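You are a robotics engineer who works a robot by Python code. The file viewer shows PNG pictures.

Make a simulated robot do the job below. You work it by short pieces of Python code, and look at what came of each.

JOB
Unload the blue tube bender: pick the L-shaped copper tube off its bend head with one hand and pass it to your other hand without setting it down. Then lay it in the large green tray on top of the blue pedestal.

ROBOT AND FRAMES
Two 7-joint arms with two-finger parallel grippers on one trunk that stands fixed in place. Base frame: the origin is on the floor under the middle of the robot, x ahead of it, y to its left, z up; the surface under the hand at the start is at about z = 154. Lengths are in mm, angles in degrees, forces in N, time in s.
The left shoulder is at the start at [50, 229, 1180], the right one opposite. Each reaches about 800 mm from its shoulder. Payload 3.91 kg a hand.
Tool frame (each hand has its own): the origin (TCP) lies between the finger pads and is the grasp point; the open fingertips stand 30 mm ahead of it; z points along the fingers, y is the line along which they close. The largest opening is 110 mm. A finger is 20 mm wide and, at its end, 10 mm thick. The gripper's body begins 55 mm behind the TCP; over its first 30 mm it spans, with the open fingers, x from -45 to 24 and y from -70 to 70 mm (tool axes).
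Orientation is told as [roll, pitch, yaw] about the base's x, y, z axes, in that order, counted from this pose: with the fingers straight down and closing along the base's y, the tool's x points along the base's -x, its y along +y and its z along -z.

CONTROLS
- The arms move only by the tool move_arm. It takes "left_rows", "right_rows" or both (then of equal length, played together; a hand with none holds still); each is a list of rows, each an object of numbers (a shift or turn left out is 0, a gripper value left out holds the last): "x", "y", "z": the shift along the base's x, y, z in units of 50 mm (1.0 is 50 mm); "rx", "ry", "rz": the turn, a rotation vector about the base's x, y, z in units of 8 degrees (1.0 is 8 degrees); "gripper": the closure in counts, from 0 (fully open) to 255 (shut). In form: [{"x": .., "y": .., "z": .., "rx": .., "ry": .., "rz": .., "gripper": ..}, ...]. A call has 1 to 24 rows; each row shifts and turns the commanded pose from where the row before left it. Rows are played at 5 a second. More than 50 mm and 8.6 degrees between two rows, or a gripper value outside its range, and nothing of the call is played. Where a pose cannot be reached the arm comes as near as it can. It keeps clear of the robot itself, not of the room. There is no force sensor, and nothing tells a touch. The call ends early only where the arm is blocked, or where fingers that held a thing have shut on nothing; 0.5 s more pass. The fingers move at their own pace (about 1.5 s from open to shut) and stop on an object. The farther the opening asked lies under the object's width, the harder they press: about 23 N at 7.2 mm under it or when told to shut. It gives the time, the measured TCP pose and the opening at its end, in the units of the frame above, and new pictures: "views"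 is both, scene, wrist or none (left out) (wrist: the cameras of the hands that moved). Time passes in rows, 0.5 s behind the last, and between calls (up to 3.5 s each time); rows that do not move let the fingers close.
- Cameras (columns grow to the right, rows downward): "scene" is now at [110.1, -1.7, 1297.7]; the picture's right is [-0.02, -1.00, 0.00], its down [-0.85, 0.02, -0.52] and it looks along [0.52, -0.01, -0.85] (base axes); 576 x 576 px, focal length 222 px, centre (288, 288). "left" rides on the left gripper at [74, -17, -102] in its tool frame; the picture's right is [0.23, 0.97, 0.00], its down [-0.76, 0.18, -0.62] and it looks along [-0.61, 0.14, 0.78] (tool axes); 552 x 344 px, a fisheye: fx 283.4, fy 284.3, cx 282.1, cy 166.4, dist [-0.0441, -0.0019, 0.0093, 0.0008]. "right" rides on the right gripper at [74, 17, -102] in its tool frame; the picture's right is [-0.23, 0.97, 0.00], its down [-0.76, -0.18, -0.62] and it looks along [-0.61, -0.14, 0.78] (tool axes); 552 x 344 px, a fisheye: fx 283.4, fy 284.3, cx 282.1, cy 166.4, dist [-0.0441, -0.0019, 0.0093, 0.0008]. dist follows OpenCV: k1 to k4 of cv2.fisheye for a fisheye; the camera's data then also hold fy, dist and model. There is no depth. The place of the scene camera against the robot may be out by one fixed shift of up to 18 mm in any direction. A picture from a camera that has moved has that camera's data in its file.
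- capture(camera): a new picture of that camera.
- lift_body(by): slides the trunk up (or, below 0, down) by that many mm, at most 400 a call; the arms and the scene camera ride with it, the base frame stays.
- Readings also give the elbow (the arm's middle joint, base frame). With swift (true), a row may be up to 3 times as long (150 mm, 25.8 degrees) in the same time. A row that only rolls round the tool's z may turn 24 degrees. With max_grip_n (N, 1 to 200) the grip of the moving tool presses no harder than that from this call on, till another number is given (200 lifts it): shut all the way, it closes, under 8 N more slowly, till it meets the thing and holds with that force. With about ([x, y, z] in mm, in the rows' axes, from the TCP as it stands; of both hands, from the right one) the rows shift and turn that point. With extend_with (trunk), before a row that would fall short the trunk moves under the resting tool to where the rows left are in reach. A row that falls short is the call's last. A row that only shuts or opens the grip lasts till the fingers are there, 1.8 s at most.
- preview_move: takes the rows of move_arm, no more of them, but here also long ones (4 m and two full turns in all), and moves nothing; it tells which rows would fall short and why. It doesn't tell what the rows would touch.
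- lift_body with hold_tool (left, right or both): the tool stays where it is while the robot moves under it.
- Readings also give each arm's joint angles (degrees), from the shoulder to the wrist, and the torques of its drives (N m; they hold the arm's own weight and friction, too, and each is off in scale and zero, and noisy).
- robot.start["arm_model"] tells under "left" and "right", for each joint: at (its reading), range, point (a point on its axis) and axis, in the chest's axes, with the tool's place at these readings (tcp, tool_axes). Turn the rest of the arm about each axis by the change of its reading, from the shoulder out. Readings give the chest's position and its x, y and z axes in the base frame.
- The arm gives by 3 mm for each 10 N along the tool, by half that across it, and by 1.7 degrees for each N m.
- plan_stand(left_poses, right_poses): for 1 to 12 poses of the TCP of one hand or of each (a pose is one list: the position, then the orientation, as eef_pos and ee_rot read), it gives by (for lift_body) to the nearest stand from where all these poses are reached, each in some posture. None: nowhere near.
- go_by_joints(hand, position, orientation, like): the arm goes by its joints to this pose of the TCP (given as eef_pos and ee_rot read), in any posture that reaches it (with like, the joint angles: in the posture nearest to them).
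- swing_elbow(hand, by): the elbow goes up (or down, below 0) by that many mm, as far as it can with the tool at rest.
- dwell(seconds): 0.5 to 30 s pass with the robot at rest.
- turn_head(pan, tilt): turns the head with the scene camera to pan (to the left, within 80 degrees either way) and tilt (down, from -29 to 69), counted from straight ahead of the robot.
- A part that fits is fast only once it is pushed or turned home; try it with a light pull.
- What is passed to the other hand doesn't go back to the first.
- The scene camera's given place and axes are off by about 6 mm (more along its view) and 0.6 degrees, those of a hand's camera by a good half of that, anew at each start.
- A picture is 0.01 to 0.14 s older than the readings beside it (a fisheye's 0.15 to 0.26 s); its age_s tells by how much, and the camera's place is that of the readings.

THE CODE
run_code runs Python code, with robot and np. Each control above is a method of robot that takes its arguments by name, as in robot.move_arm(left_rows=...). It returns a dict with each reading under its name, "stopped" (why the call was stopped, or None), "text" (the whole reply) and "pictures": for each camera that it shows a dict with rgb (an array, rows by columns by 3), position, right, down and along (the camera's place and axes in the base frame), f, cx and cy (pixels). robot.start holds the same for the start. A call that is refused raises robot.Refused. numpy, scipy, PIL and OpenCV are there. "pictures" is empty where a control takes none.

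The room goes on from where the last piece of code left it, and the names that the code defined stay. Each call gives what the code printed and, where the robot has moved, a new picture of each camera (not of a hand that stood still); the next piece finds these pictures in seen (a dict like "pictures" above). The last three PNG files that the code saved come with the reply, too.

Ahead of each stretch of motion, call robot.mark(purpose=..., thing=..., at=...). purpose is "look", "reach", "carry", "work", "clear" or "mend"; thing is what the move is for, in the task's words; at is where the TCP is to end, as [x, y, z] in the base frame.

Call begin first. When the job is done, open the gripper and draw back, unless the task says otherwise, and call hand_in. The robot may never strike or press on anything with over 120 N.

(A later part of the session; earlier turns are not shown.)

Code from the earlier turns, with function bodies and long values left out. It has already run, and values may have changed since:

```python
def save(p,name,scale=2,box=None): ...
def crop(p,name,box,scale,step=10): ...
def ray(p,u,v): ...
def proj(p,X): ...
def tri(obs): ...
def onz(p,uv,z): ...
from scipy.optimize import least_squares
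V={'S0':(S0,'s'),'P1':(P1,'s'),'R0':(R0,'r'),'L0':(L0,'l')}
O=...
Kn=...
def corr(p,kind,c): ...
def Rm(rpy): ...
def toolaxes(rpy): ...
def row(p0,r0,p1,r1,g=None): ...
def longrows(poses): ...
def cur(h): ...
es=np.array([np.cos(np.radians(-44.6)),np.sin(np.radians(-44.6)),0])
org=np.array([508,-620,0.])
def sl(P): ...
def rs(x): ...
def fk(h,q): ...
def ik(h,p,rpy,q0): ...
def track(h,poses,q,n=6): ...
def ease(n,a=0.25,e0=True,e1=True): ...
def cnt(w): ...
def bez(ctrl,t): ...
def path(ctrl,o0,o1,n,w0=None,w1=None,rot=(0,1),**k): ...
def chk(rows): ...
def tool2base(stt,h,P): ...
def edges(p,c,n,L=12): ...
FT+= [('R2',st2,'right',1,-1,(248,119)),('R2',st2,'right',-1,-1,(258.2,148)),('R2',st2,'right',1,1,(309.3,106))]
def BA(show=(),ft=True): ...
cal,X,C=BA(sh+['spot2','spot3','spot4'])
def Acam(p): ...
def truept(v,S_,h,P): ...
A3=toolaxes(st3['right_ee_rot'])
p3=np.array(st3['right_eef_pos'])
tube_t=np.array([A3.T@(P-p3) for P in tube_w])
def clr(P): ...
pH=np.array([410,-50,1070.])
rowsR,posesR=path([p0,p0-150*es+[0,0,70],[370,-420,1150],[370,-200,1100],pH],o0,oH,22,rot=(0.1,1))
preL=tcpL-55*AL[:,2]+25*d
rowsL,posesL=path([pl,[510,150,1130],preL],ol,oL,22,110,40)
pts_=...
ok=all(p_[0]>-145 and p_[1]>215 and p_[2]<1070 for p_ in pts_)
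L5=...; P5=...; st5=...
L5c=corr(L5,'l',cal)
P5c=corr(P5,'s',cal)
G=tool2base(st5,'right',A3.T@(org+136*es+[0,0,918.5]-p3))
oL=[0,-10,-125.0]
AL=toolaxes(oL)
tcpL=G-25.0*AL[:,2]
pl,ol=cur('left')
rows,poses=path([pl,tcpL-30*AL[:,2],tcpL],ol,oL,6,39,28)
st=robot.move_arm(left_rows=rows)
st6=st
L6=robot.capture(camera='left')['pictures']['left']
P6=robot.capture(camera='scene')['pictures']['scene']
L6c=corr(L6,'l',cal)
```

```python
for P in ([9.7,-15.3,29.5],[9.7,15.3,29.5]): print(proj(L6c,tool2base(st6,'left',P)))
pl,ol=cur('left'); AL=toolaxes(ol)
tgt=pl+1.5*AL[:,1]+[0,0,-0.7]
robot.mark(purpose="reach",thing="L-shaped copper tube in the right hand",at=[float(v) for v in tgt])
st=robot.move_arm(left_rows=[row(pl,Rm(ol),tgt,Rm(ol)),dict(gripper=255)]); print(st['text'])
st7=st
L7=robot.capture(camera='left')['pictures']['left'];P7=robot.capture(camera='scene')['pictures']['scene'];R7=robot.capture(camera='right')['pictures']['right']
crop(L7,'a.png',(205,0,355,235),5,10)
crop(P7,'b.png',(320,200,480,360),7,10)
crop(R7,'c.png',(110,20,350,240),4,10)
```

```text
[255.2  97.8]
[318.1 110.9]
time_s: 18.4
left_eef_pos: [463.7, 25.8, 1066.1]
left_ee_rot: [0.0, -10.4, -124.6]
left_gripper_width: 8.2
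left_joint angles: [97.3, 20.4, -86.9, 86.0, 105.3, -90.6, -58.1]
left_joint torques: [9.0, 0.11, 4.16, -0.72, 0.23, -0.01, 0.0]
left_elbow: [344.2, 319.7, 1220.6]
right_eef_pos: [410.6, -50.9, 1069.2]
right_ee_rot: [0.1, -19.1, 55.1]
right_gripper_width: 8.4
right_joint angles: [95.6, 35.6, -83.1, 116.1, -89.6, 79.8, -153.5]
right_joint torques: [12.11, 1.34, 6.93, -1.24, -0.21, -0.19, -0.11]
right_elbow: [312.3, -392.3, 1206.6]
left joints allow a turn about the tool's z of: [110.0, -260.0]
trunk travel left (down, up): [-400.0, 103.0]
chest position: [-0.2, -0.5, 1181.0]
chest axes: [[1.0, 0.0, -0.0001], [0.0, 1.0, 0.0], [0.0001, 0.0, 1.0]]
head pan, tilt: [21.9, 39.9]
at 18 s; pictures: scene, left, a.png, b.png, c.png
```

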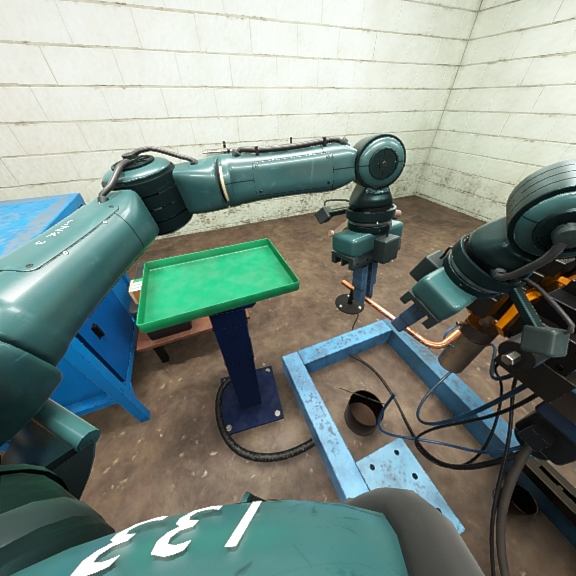

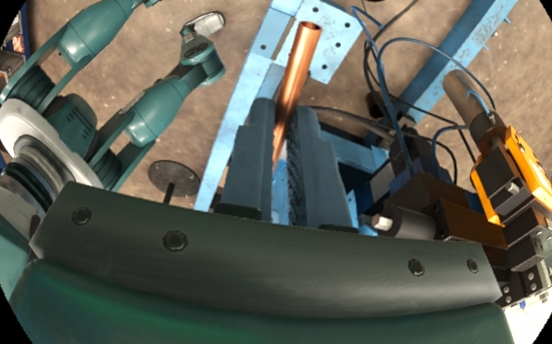

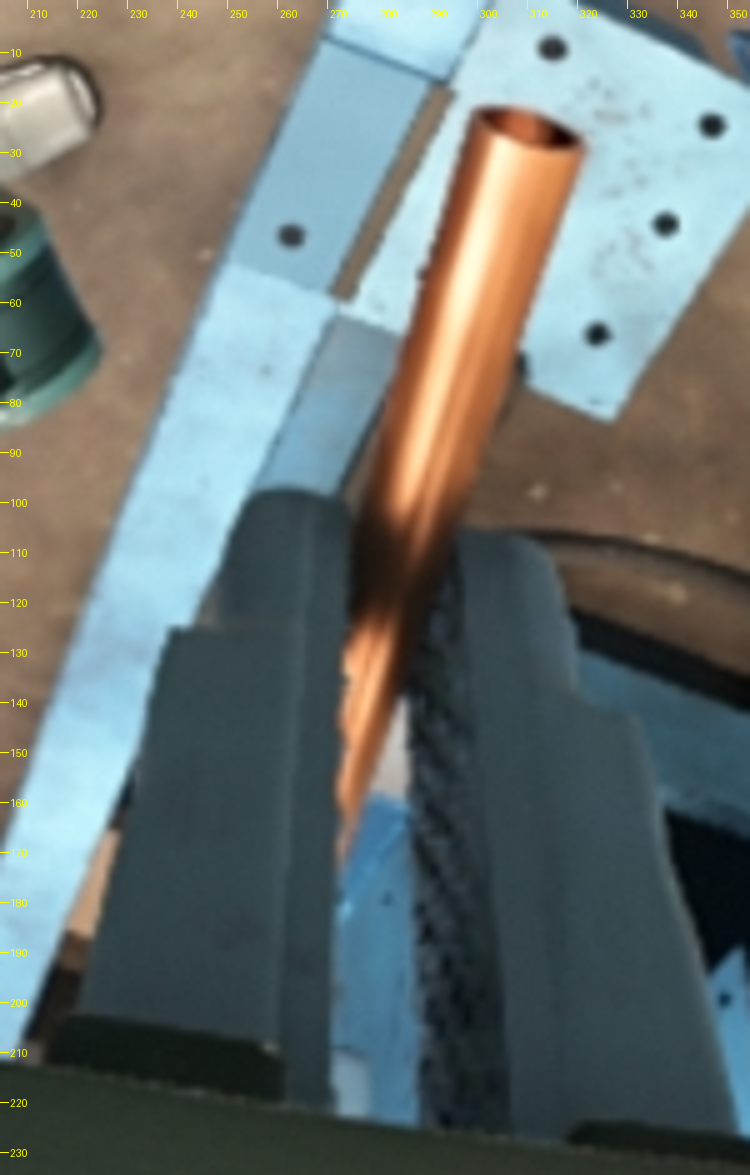

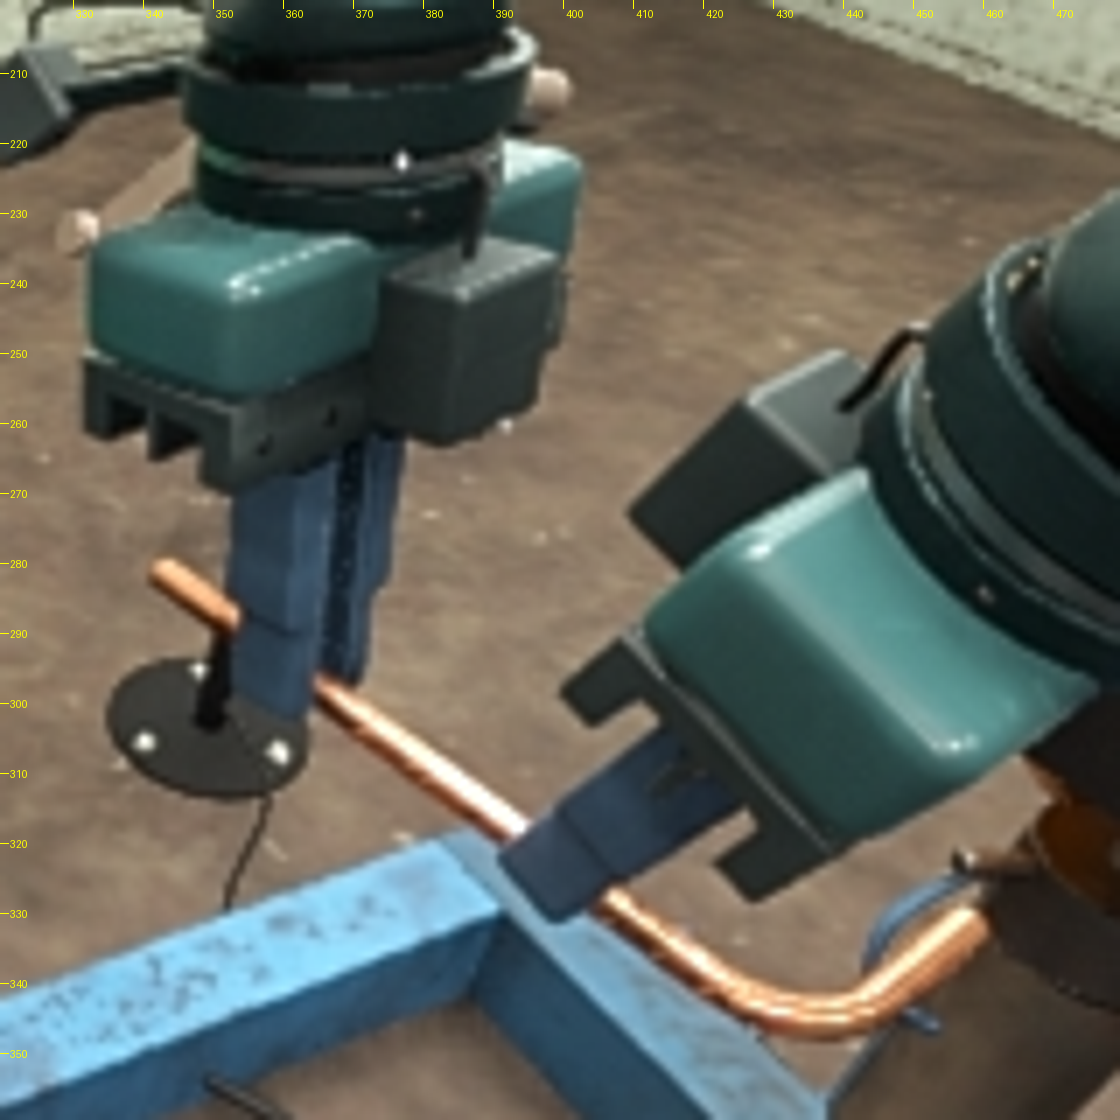

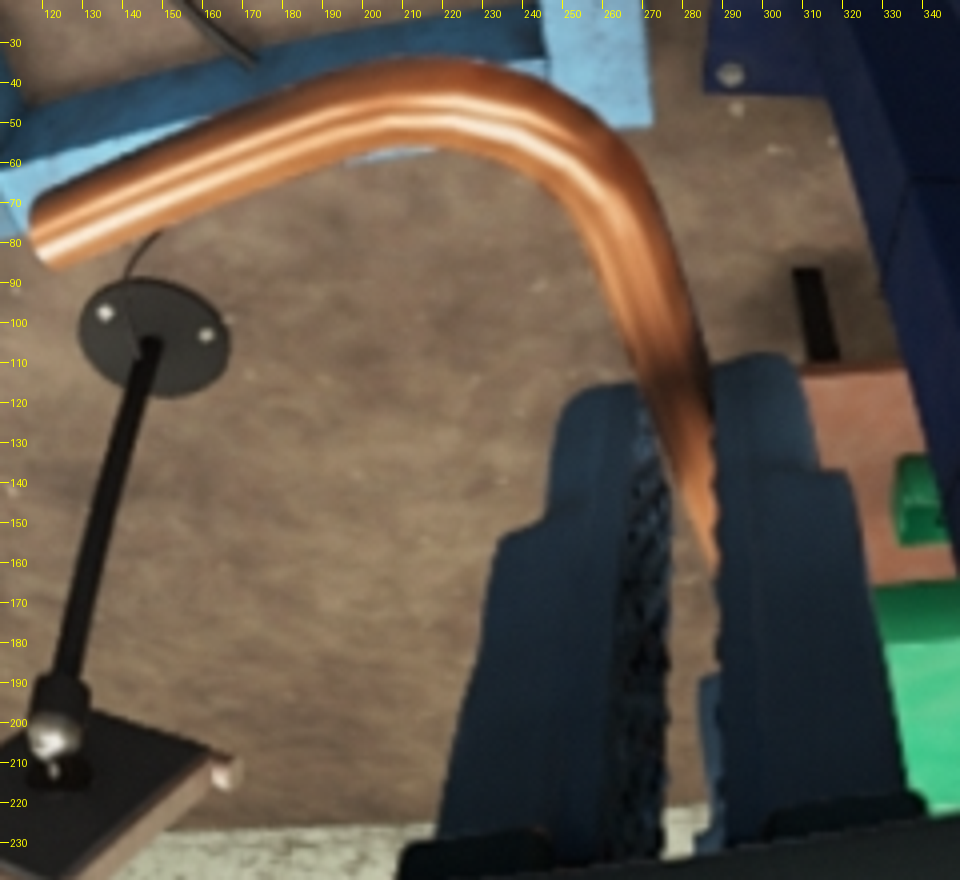

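```python
tube_L=np.array([toolaxes(st7['left_ee_rot']).T@(tool2base(st7,'right',t)-st7['left_eef_pos']) for t in tube_t])
p0,o0=cur('right'); A=toolaxes(o0)
tgt=np.array([375,-135,1140.])
rows,_=path([p0,p0-60*A[:,2],tgt],o0,[0,-19,45],7,40,70,rot=(0.3,1)); chk(rows)
robot.mark(purpose="clear",thing="L-shaped copper tube, now in the left hand",at=[float(v) for v in tgt])
st=robot.move_arm(right_rows=[dict(gripper=cnt(40))]+rows); print(st['text'])
st8=st
L8=robot.capture(camera='left')['pictures']['left'];P8=robot.capture(camera='scene')['pictures']['scene'];R8=robot.capture(camera='right')['pictures']['right']
crop(L8,'a.png',(205,0,355,235),4,10)
crop(P8,'b.png',(320,200,480,360),7,10)
crop(R8,'c.png',(0,0,552,344),2.5,20)
print(tube_L)
```

```text
7 rows; max mm 23.0 max deg 2.7
time_s: 20.9
left_eef_pos: [463.6, 25.9, 1065.9]
left_ee_rot: [-0.1, -10.3, -124.7]
left_gripper_width: 8.2
left_joint angles: [97.3, 20.4, -87.0, 86.1, 105.3, -90.6, -58.1]
left_joint torques: [9.64, -0.64, 4.4, -0.99, 0.08, 0.14, 0.0]
left_elbow: [345.6, 317.5, 1220.2]
right_eef_pos: [374.5, -135.5, 1140.3]
right_ee_rot: [0.1, -18.9, 44.7]
right_gripper_width: 69.9
right_joint angles: [104.2, 50.7, -76.2, 124.8, -78.0, 88.6, -147.7]
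right_joint torques: [10.37, -0.72, 5.38, -2.46, 0.02, -0.16, -0.18]
right_elbow: [251.7, -457.4, 1234.9]
right joints allow a turn about the tool's z of: [320.0, -20.0]
trunk travel left (down, up): [-400.0, 103.0]
chest position: [-0.1, -0.6, 1181.1]
chest axes: [[1.0, 0.0, -0.0001], [0.0, 1.0, 0.0001], [0.0001, -0.0001, 1.0]]
head pan, tilt: [21.9, 39.9]
[[-138.7   59.7   49. ]
 [-138.5   19.2   49.2]
 [-132.7    5.2   48.1]
 [-119.3   -0.7   45.7]
 [ -75.    -0.6   37.6]
 [ -35.7   -0.5   30.3]
 [   3.6   -0.3   23.1]
 [  48.9   -0.2   14.8]]
at 21 s; pictures: scene, right, a.png, b.png, c.png
```

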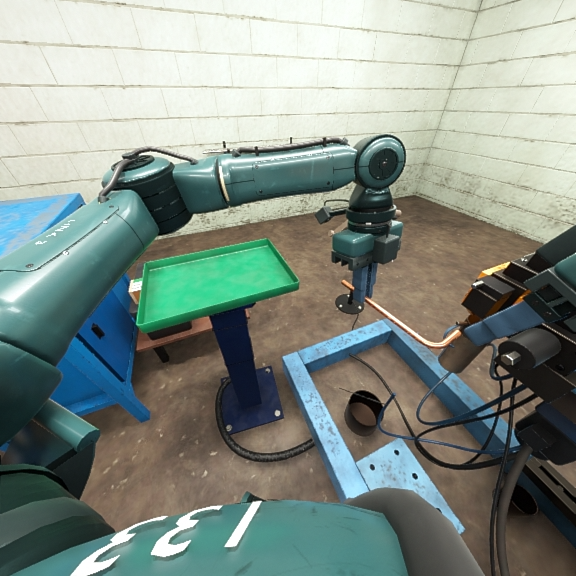

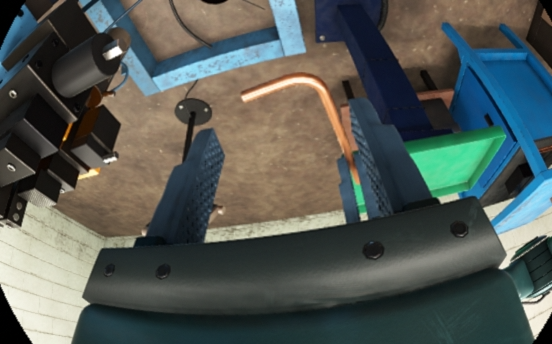

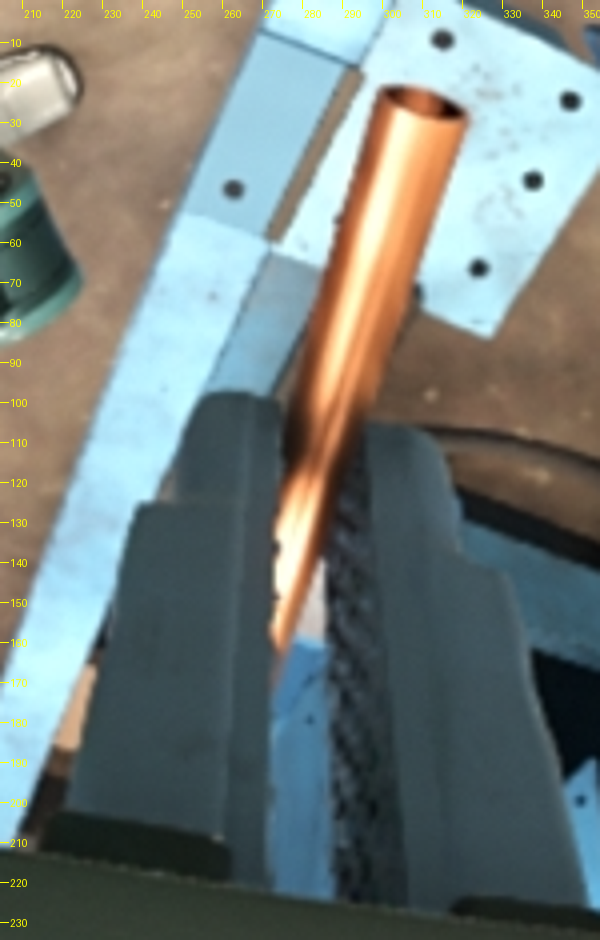

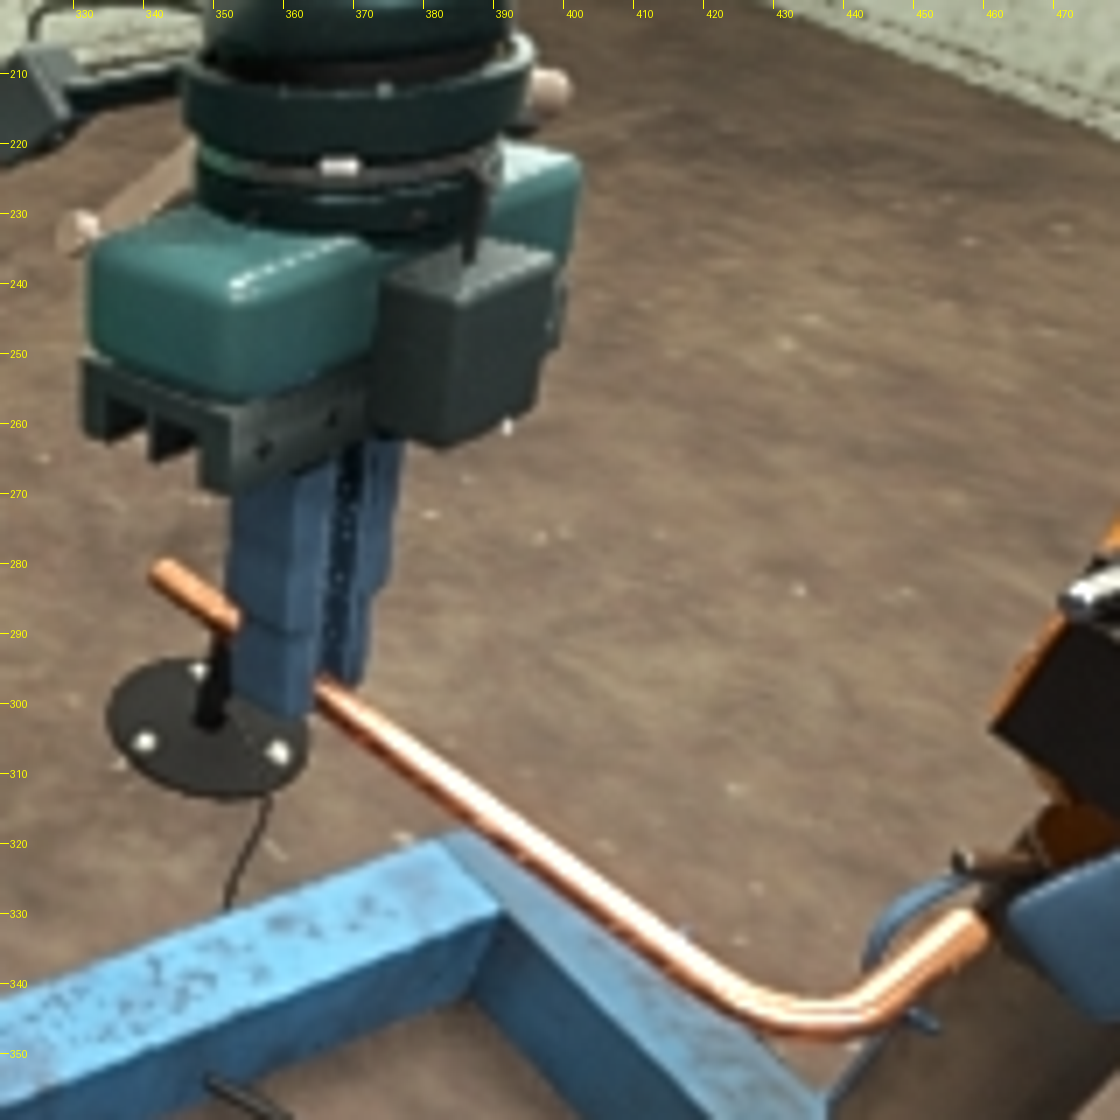

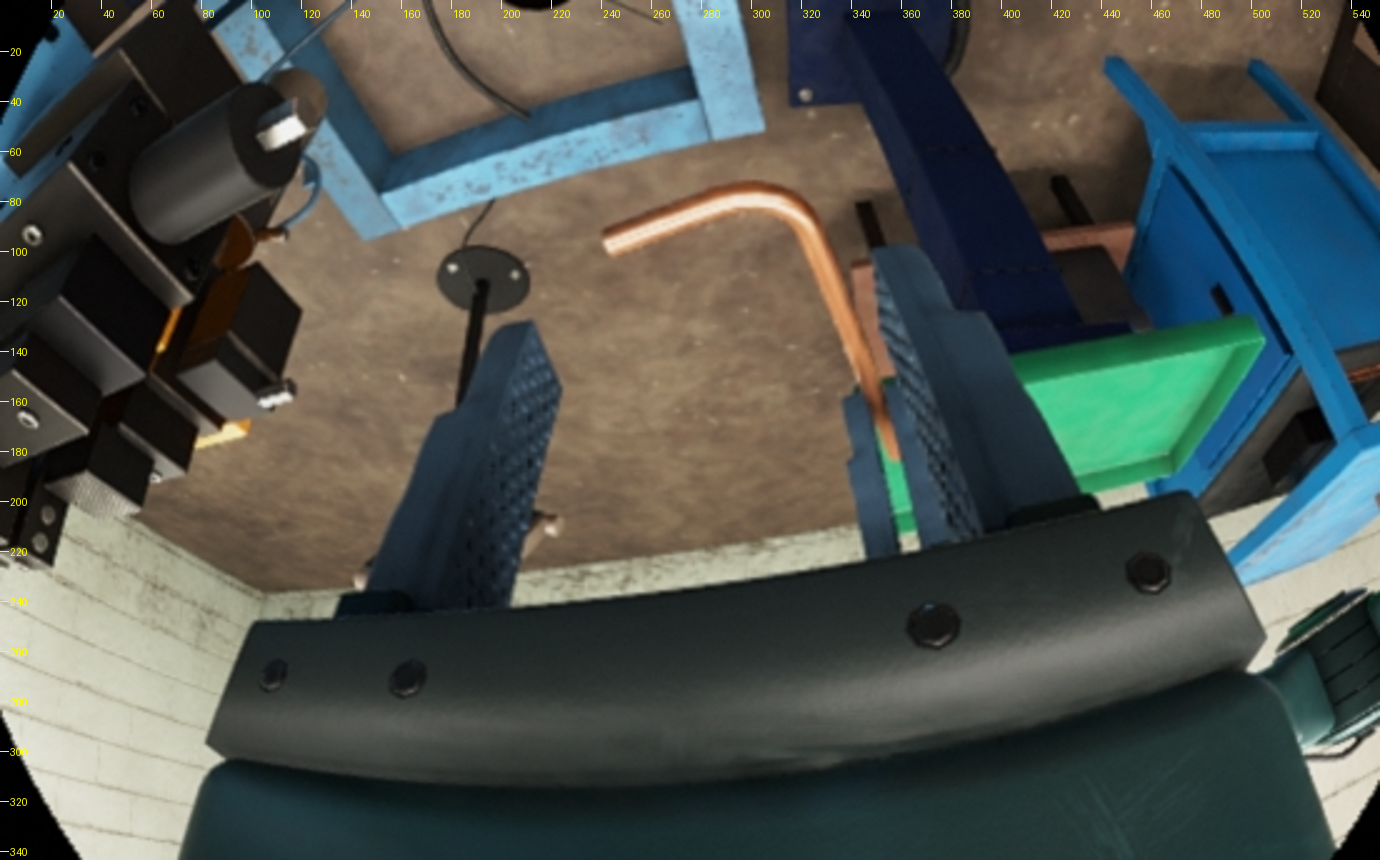

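```python
V['P5']=(P5,'s');V['R8']=(R8,'r');V['L5']=(L5,'l');V['L6']=(L6,'l')
for n,uv in dict(trayA=(298,281.3),trayB=(136.2,324),b1=(359.4,306.8),b2=(340.2,305.4),nc=(282.3,356.3),njo=(297,350.3),nji=(304,363.8),pb1=(276.8,412.3),pb2=(267.2,369.5),ph1=(396,451.5),ph4=(371.7,466.3)).items(): O[n]['P5']=uv
for n,uv in dict(trayB=(505,135.5),b1=(180.5,106.7),b2=(205.3,109.3),nc=(305.5,51.8),fc=(145.5,95.5),pb2=(322,37.5),bolt_a=(12.3,93.3)).items(): O[n]['R8']=uv
for n,uv in dict(ph4=(311.8,16),ph1=(342,29.8),ph2=(333.5,48.9),ph3=(321,69.6)).items(): O[n]['L5']=uv
for n,uv in dict(ph4=(315.7,9.1),ph1=(347.4,24.6),ph2=(338.1,44.2),ph3=(324.6,66.1)).items(): O[n]['L6']=uv
O['tend']=dict(L5=(289.7,47.3),L6=(317.5,24.9),P5=(342.7,280.1))
O['trayC']=dict(P5=(144.3,262.5),L0=(527.2,180))
O['trayD']=dict(P5=(267.3,238),S0=(152,159))
O['floorC']=dict(P5=(148,270.5),L0=(520,171),R8=(467,182))
FT+=[('L6',st6,'left',1,-1,(254.5,96)),('L6',st6,'left',1,1,(314.5,109)),('L5',st5,'left',1,-1,(242.5,93.5)),('L5',st5,'left',1,1,(324.5,111.3)),('L5',st5,'left',-1,1,(314.5,141))]
Kn+=[('P5',tool2base(st5,'left',[0,-25,29]),(344,267.3)),('P5',tool2base(st5,'right',[0,14,29]),(394.6,326.5))]
cal,X,C=BA(['trayA','trayB','trayC','trayD','floorC','tend','ph1','b1','bolt_a'])
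zr=(X['trayA'][2]+X['trayB'][2])/2
cor=[onz(C['P5'],uv,zr) for uv in [(298,281.3),(136.2,324),(144.3,262.5),(267.3,238)]]
print(np.array(cor),np.mean(cor,0))
ea=cor[1]-cor[0];ea/=np.linalg.norm(ea);en=np.array([ea[1],-ea[0],0])
def onplane(p,uv,P,n): o,d=ray(p,*uv); return o+d*((P-o)@n)/(d@n)
far=onz(C['P5'],(205,250),zr); near=onz(C['P5'],(215,304),zr)
for ins in (0,3,6): print(ins,onplane(C['P5'],(205,258.6),far-ins*en,en),onplane(C['P5'],(215,313.8),near+ins*en,en))
```

```text
cost 68.03820722977828
[-2.91, 1.77, 5.88, -0.54, -0.24, 0.16, -0.38, -3.15, 3.59, -0.28, -0.19, -0.22, 1.75, 0.83, 11.79, -0.02, 0.17, 0.1, 4.59, -7.02, -3.3, -0.39, 0.94, -0.44]
['S0', 'P1', 'R0', 'L0', 'R1', 'R2', 'P5', 'R8', 'L5', 'L6'] [[-0.2  0.1 -0.  -0.  -0.1  0.1]
 [ 0.  -0.1  0.1 -0.   0.  -0.1]
 [ 0.2  0.5 -0.5 -0.  -0.2  0.2]
 [-0.5 -0.2  0.4  0.1 -0.   0. ]
 [ 0.5 -0.5 -0.7  0.1  0.2 -0. ]
 [-0.2  0.7  0.6 -0.  -0.   0.1]
 [ 0.1  0.   0.  -0.   0.   0. ]
 [ 0.4 -0.5  0.2 -0.3  0.3 -0.2]
 [-0.3 -0.  -0.  -0.   0.1  0.1]
 [ 0.3 -0.  -0.1 -0.   0.1  0. ]]
ft [ 0.  -1.3  0.  -0.9 -0.3 -2.1 -0.9 -0.4 -1.2  0.3 -1.4 -0.5 -1.6 -1.1 -0.9 -0.4 -0.7 -1.5 -1.4 -1.7 -1.2 -1.7  1.7  1.4  1.5  2.1  0.9  2.2 -0.3  0.6  1.5
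  0.4  0.9  1.1  1.5  0.6  0.3  2.5]
ph1 [ 556.9 -289.5  154.4] sd [2.2 2.  5.4] res [ 0.2 -0.1 -0.  -0.2 -0.   0.3 -0.2 -0.1 -0.1  0.2 -0.  -0.1]
b1 [1533.5  -19.9   20.5] sd [12.8  2.9 12. ] res [-0.1  0.   0.1  0.1  0.1 -0.   0.4 -0.1 -0.   0.1  0.  -0. ]
trayA [626.1 204.1 901.8] sd [2.2 1.4 2.2] res [ 0.1  0.3 -0.3 -0.1 -0.5  0.7  0.2 -0.5]
trayB [320.2 510.1 903.7] sd [1.6 3.3 2.5] res [-0.5  0.1 -0.2 -0.1 -0.   0.5  0.3  0.4]
bolt_a [ 578.8 -397.3  989.3] sd [2.8 2.3 2.4] res [ 0.1 -0.4  0.1 -0.2  0.1  0.1  0.2 -0.3]
tend [ 492.5   65.1 1043.7] sd [0.7 0.8 1.4] res [-0.1 -0.   0.  -0.   0.1  0. ]
trayC [524.7 711.  906.2] sd [3.8 8.8 5.1] res [-0.  -0.1 -0.  -0.1]
trayD [845.7 415.4 894.3] sd [35.2 19.9 19.7] res [-0.2  0.1  0.1 -0.1]
floorC [524.  708.2 877.3] sd [3.1 7.1 4.1] res [ 0.3 -0.7  0.3  0.1  0.1 -0.9]
[[622.5 203.4 902.8]
 [321.8 512.5 902.8]
 [527.6 716.  902.8]
 [832.7 407.8 902.8]] [576.1 459.9 902.8]
0 [662.8 583.7 868.1] [445.2 381.2 867.8]
3 [660.7 581.5 869.9] [447.2 383.5 864.9]
6 [658.6 579.4 871.7] [449.3 385.7 862. ]
at 21 s; pictures: none, as the robot has not moved
```

```python
pl,ol=cur('left'); oP=[0,-10.4,-46]
above=np.array([521,467,936.])
rows,poses=path([pl,[490,330,1070],[521,467,1050],above],ol,oP,17,rot=(0,0.9)); chk(rows)
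q=np.array(st['left_joint angles'])
for p,o_ in poses:
    T=np.array([p+toolaxes(o_)@t for t in tube_L]); q,e=ik('left',p,o_,q)
    a=(T-cor[0])@ea;b=(T-cor[0])@en
    print(p,'a %.0f..%.0f b %.0f..%.0f z %.0f'%(a.min(),a.max(),b.min(),b.max(),T[:,2].min()),q)
pv=robot.preview_move(left_rows=rows+[dict(z=-0.8)]);print(pv['text'])
if 'every row is in reach' in pv['text']:
    robot.mark(purpose="carry",thing="L-shaped copper tube, into the large green tray",at=[521.,467.,902.])
    st=robot.move_arm(left_rows=rows); print(st['text'])
    st9=st
    L9=robot.capture(camera='left')['pictures']['left'];P9=robot.capture(camera='scene')['pictures']['scene'];R9=robot.capture(camera='right')['pictures']['right']
    crop(L9,'a.png',(0,0,552,344),2.5,20)
    crop(P9,'b.png',(125,200,310,345),7,10)
    crop(R9,'c.png',(380,110,530,220),8,10)
```

```text
17 rows; max mm 39.7 max deg 6.9
[ 463.6   25.9 1065.9] a -103..-7 b -376..-193 z 1042 [ 97.3  20.5 -87.   86.2 105.3 -90.6 -58. ]
[ 464.    30.5 1066. ] a -102..-4 b -372..-190 z 1042 [ 97.3  21.3 -87.1  86.7 105.3 -90.5 -57.5]
[ 465.2   44.5 1066.1] a -98..7 b -359..-180 z 1042 [ 97.3  23.7 -87.1  88.2 105.2 -90.4 -56. ]
[ 467.4   67.7 1066.3] a -91..25 b -338..-163 z 1043 [ 97.4  27.7 -87.3  90.3 105.1 -90.1 -53.8]
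[ 470.4  100.2 1066.4] a -81..51 b -306..-140 z 1043 [ 97.6  33.  -87.5  92.7 104.8 -90.  -51.1]
[ 474.4  139.7 1066.1] a -68..81 b -267..-112 z 1043 [ 97.8  39.1 -87.7  94.6 104.4 -89.9 -48.5]
[ 478.7  179.1 1065.2] a -53..111 b -227..-84 z 1042 [ 97.9  44.7 -88.1  95.5 103.9 -89.8 -46.4]
[ 483.2  218.5 1063.6] a -36..140 b -185..-57 z 1040 [ 97.9  49.8 -88.4  95.3 103.2 -89.8 -44.9]
[ 488.   257.8 1061. ] a -18..168 b -141..-30 z 1037 [ 97.9  54.3 -88.8  94.2 102.4 -89.8 -43.7]
[ 493.1  296.9 1056.9] a 2..196 b -97..-4 z 1033 [ 97.7  58.2 -89.3  92.1 101.5 -89.5 -42.9]
[ 498.5  335.7 1050.8] a 24..223 b -51..22 z 1027 [ 97.2  61.3 -89.8  89.2 100.4 -88.9 -42.3]
[ 504.3  373.8 1041.5] a 48..248 b -6..48 z 1018 [ 96.4  63.6 -90.4  85.3  99.4 -87.8 -41.8]
[ 510.2  410.2 1027. ] a 72..271 b 39..94 z 1004 [ 95.1  65.1 -91.2  80.8  98.4 -85.9 -41.2]
[ 515.9  441.8 1004. ] a 96..290 b 80..138 z 981 [ 92.7  65.7 -92.1  76.2  97.7 -82.6 -40.1]
[519.4 459.5 977. ] a 110..301 b 103..164 z 954 [ 89.9  65.6 -93.1  73.   97.5 -78.8 -39.5]
[520.7 465.7 954.6] a 113..304 b 109..169 z 931 [ 87.4  65.1 -93.7  71.1  97.8 -76.  -41.2]
[521.  466.9 940.7] a 114..305 b 110..170 z 917 [ 85.9  64.8 -94.1  70.3  98.  -74.2 -41.9]
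[521. 467. 936.] a 114..305 b 110..170 z 913 [ 85.3  64.7 -94.2  70.1  98.  -73.6 -42. ]
every row is in reach
time_s: 24.6
left_eef_pos: [520.4, 466.2, 938.1]
left_ee_rot: [0.1, -10.1, -45.8]
left_gripper_width: 8.2
left_joint angles: [84.6, 64.7, -92.6, 70.3, 97.1, -74.3, -41.5]
left_joint torques: [7.35, 0.64, 4.17, -0.45, 0.07, 0.16, 0.02]
left_elbow: [198.7, 500.8, 1167.0]
right_eef_pos: [374.6, -135.3, 1140.2]
right_ee_rot: [0.1, -18.9, 44.7]
right_gripper_width: 69.9
right_joint angles: [104.2, 50.6, -76.3, 124.7, -77.9, 88.7, -147.8]
right_joint torques: [10.43, -0.69, 5.59, -2.5, -0.1, -0.14, -0.11]
right_elbow: [254.0, -456.1, 1235.0]
left joints allow a turn about the tool's z of: [130.0, -210.0]
trunk travel left (down, up): [-400.0, 103.0]
chest position: [-0.1, -0.5, 1181.1]
chest axes: [[1.0, 0.0, -0.0001], [0.0, 1.0, 0.0], [0.0001, 0.0, 1.0]]
head pan, tilt: [21.9, 40.0]
at 25 s; pictures: scene, left, a.png, b.png, c.png
```

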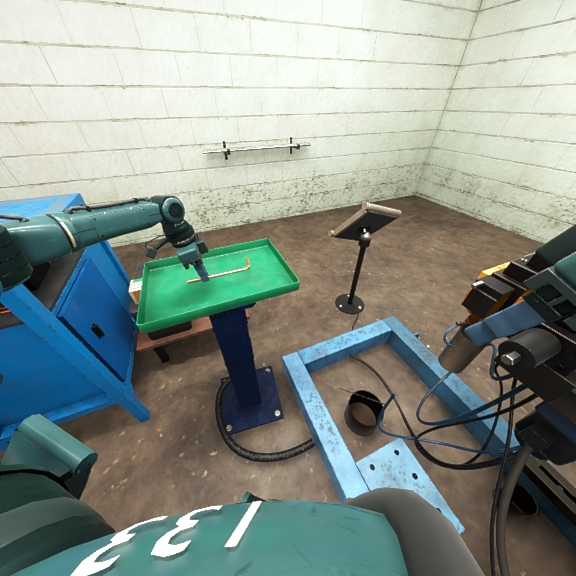

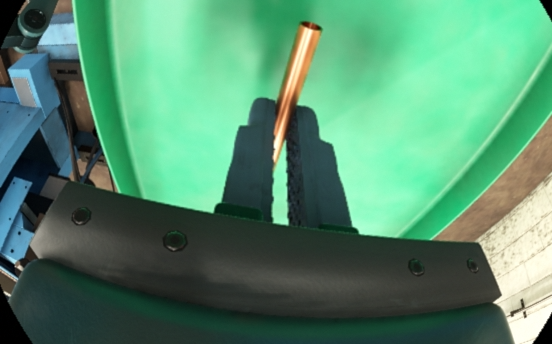

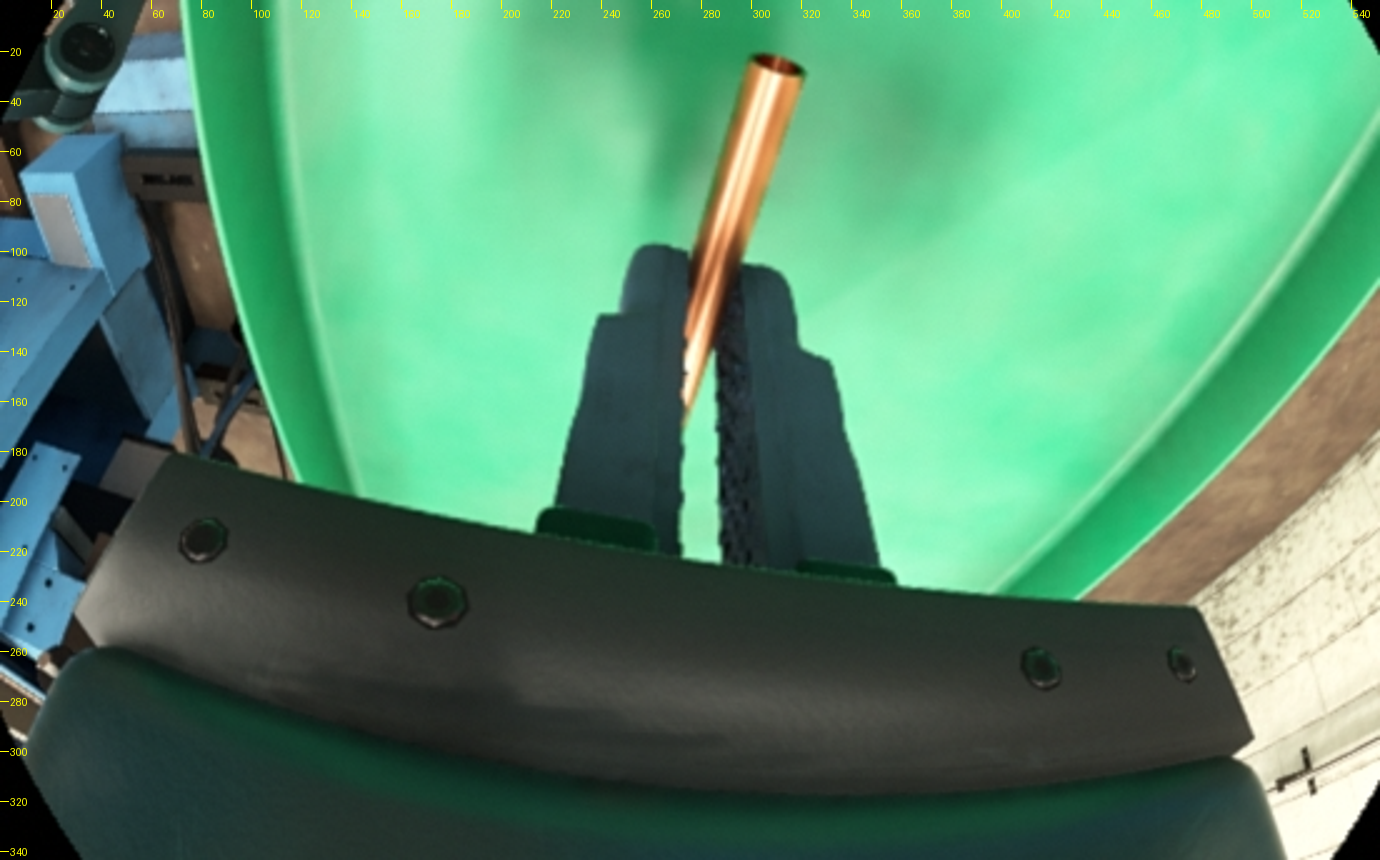

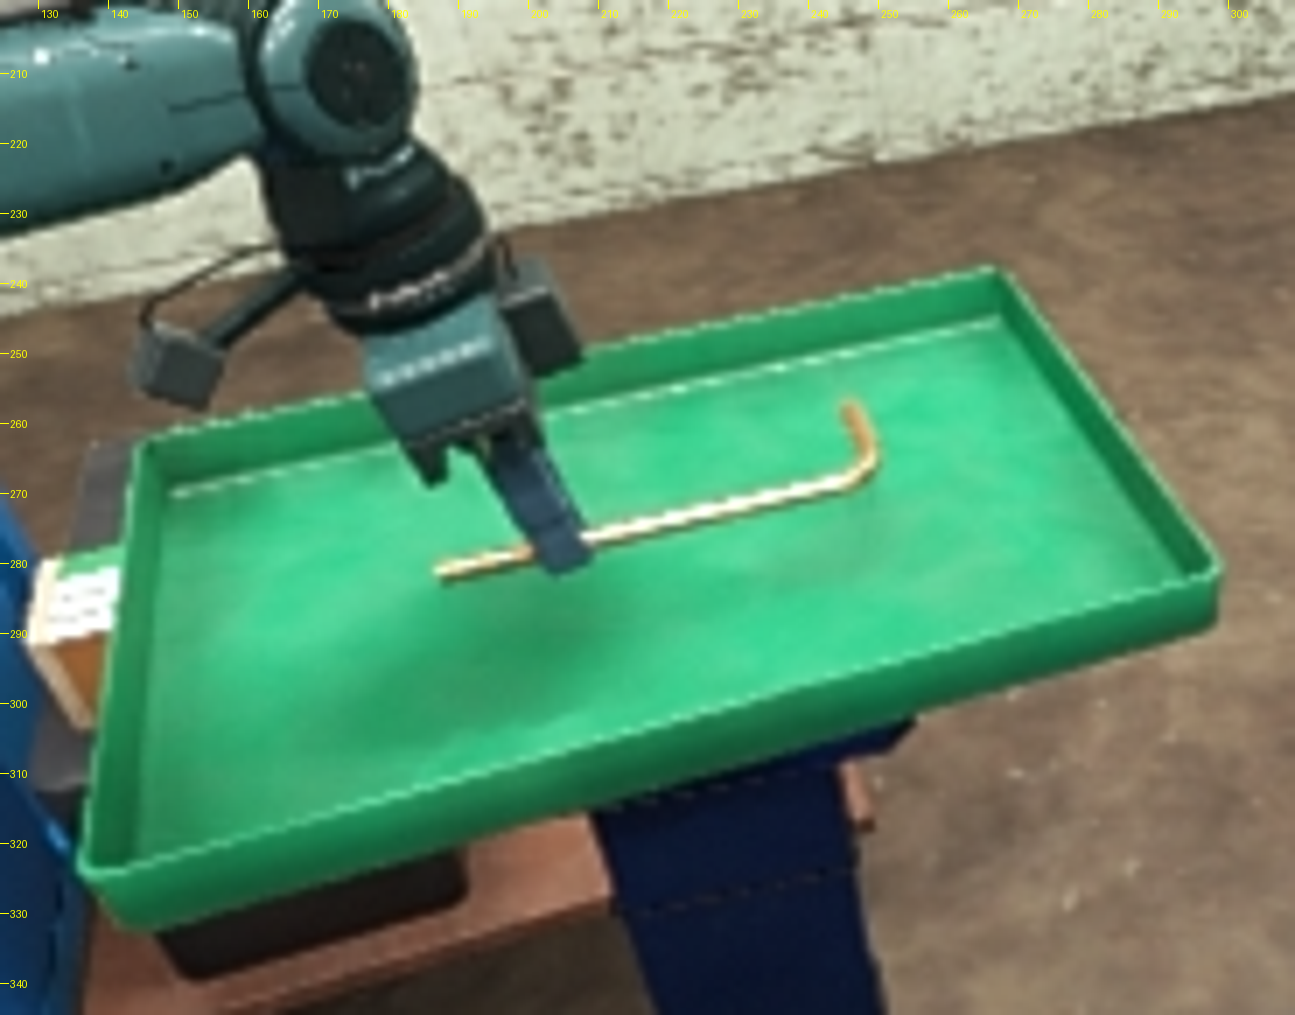

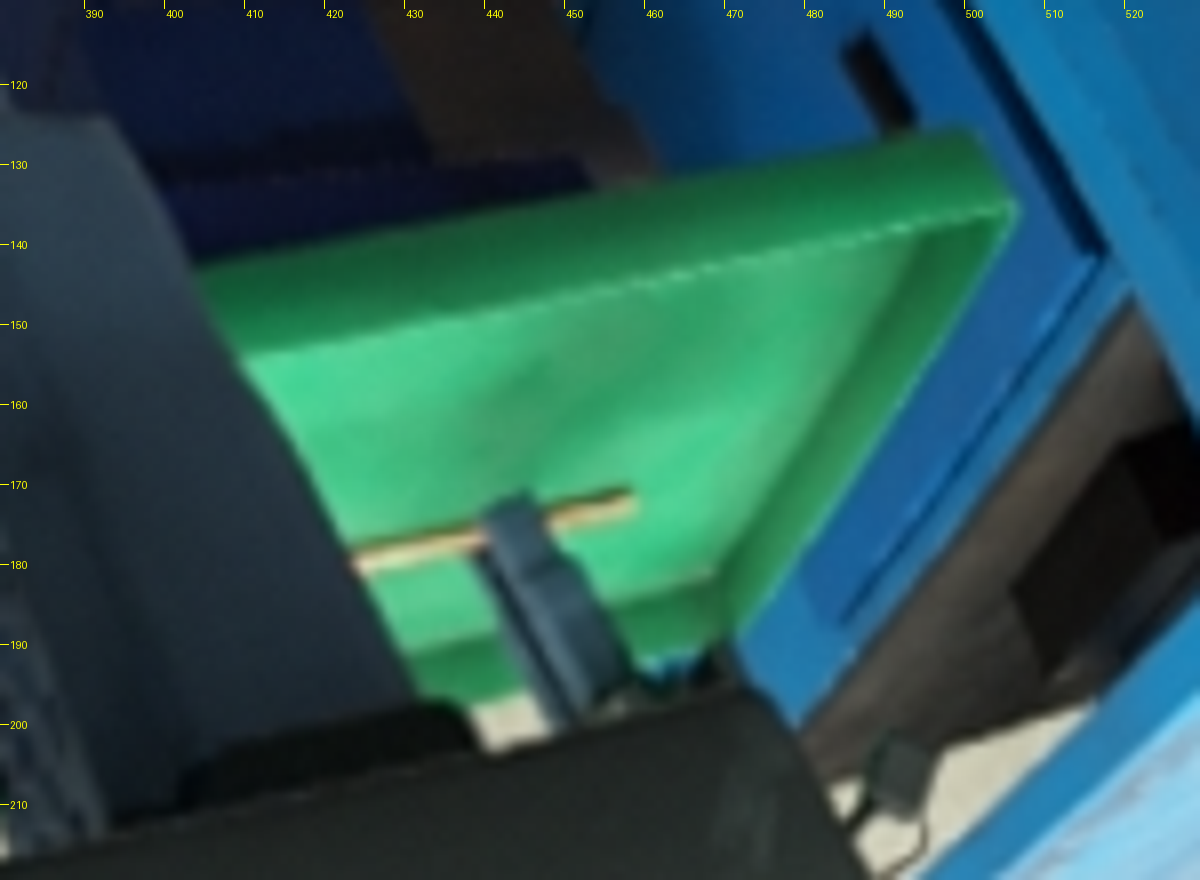

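```python
L9c=corr(L9,'l',cal)
tendL=toolaxes(st7['left_ee_rot']).T@(X['tend']-st7['left_eef_pos']); tendL[1]=0; print(tendL)
for nm,t in (('end',tendL),('short',tube_L[0]),('mid',tube_L[4]),('tip',[9.7,-13,29.5])):
    P=tool2base(st9,'left',t); print(nm,P,proj(C['P5'],P),proj(C['R8'],P))
CC=dict(C);CC['L9']=L9c
LN={'nr':[('L9',(74.5,10)),('L9',(88,100)),('L9',(115,180)),('P5',(160,318.4)),('P5',(215,304)),('P5',(280,286.5)),('R8',(420,152.3)),('R8',(490,138.6)),('L0',(320,163)),('L0',(480,83.5))],
    'fr':[('L9',(545,120)),('L9',(495,180)),('L9',(440,232)),('P5',(160,259.2)),('P5',(205,250)),('P5',(255,240)),('L0',(490,203))],
    'nf':[('L9',(110,10)),('L9',(119.5,100)),('L9',(140,190))],
    'ff':[('L9',(548,52)),('L9',(490,140)),('L9',(420,215)),('P5',(160,268)),('P5',(205,258.6)),('P5',(255,247.8)),('R8',(433,190.3)),('R8',(462,183.3))]}
def rs(x):
    ang,bn,bf,zr,ins,zf=x; a=np.array([np.cos(ang),np.sin(ang),0]);n=np.array([a[1],-a[0],0]); out=[]
    for k,(b,z) in dict(nr=(bn,zr),fr=(bf,zr),nf=(bn+ins,zf),ff=(bf-ins,zf)).items():
        P=np.array([576,460,z])+b*n
        for v,uv in LN[k]:
            o,d_=ray(CC[v],*uv); m=np.cross(P-o,a); m/=np.linalg.norm(m); out.append(m@d_*CC[v]['f'])
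    out.append((ins-6)/3)
    return np.array(out)
so=least_squares(rs,[np.radians(134.3),-148,148,904,5,870]); print(np.degrees(so.x[0]),so.x,so.fun,np.sqrt(np.diag(np.linalg.inv(so.jac.T@so.jac))))
```

```text
[52.   0.  13.2]
end [486.3 501.3 916. ] [185.5 281.4] [457.6 171.6]
short [664.5 403.9 914.2] [246.  257.5] [388.4 195.1]
mid [576.1 408.2 914.3] [230.2 271.8] [415.  179.9]
tip [508.1 460.3 907.3] [202.6 282.6] [444.  169.2]
134.6472647399467 [   2.4 -147.8  147.2  901.9    4.9  873.3] [ 1.1 -1.   1.   0.4  0.1  0.   0.9  0.5  0.1 -1.8 -0.5  0.5  0.8  0.1  0.4  0.4  0.7  0.2 -0.2 -1.  -1.3  0.7 -0.8 -0.3 -0.3  0.   1.6  1.4 -0.4] [0.  0.6 1.4 0.7 1.5 2. ]
at 25 s; pictures: none, as the robot has not moved
```

```python
pl,ol=cur('left'); tgt=pl+[0,0,-35.5]
rows,_=path([pl,tgt],ol,ol,5,a=0.4)
robot.mark(purpose="carry",thing="L-shaped copper tube, into the large green tray",at=[float(v) for v in tgt])
st=robot.move_arm(left_rows=rows); print(st['text'],tgt)
st10=st
L10=robot.capture(camera='left')['pictures']['left'];P10=robot.capture(camera='scene')['pictures']['scene'];R10=robot.capture(camera='right')['pictures']['right']
crop(L10,'a.png',(0,0,552,344),2.5,20)
crop(P10,'b.png',(125,200,310,345),7,10)
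crop(R10,'c.png',(380,110,530,220),8,10)
```

```text
time_s: 25.9
left_eef_pos: [520.1, 467.7, 903.8]
left_ee_rot: [0.1, -10.2, -45.8]
left_gripper_width: 8.0
left_joint angles: [80.3, 63.7, -92.7, 68.9, 97.1, -70.1, -42.5]
left_joint torques: [6.66, 0.8, 3.57, 0.11, 0.15, 0.27, 0.02]
left_elbow: [202.9, 496.4, 1153.1]
right_eef_pos: [374.2, -135.4, 1140.4]
right_ee_rot: [0.1, -18.9, 44.7]
right_gripper_width: 69.9
right_joint angles: [104.2, 50.6, -76.3, 124.7, -77.9, 88.7, -147.8]
right_joint torques: [10.07, -0.74, 5.86, -1.81, -0.11, -0.21, -0.09]
right_elbow: [254.0, -456.1, 1235.0]
left joints allow a turn about the tool's z of: [130.0, -210.0]
trunk travel left (down, up): [-400.0, 103.0]
chest position: [-0.5, -0.6, 1181.2]
chest axes: [[1.0, 0.0, 0.0003], [0.0, 1.0, 0.0002], [-0.0003, -0.0002, 1.0]]
head pan, tilt: [21.9, 39.9] [520.4 466.2 902.6]
at 26 s; pictures: scene, left, a.png, b.png, c.png
```

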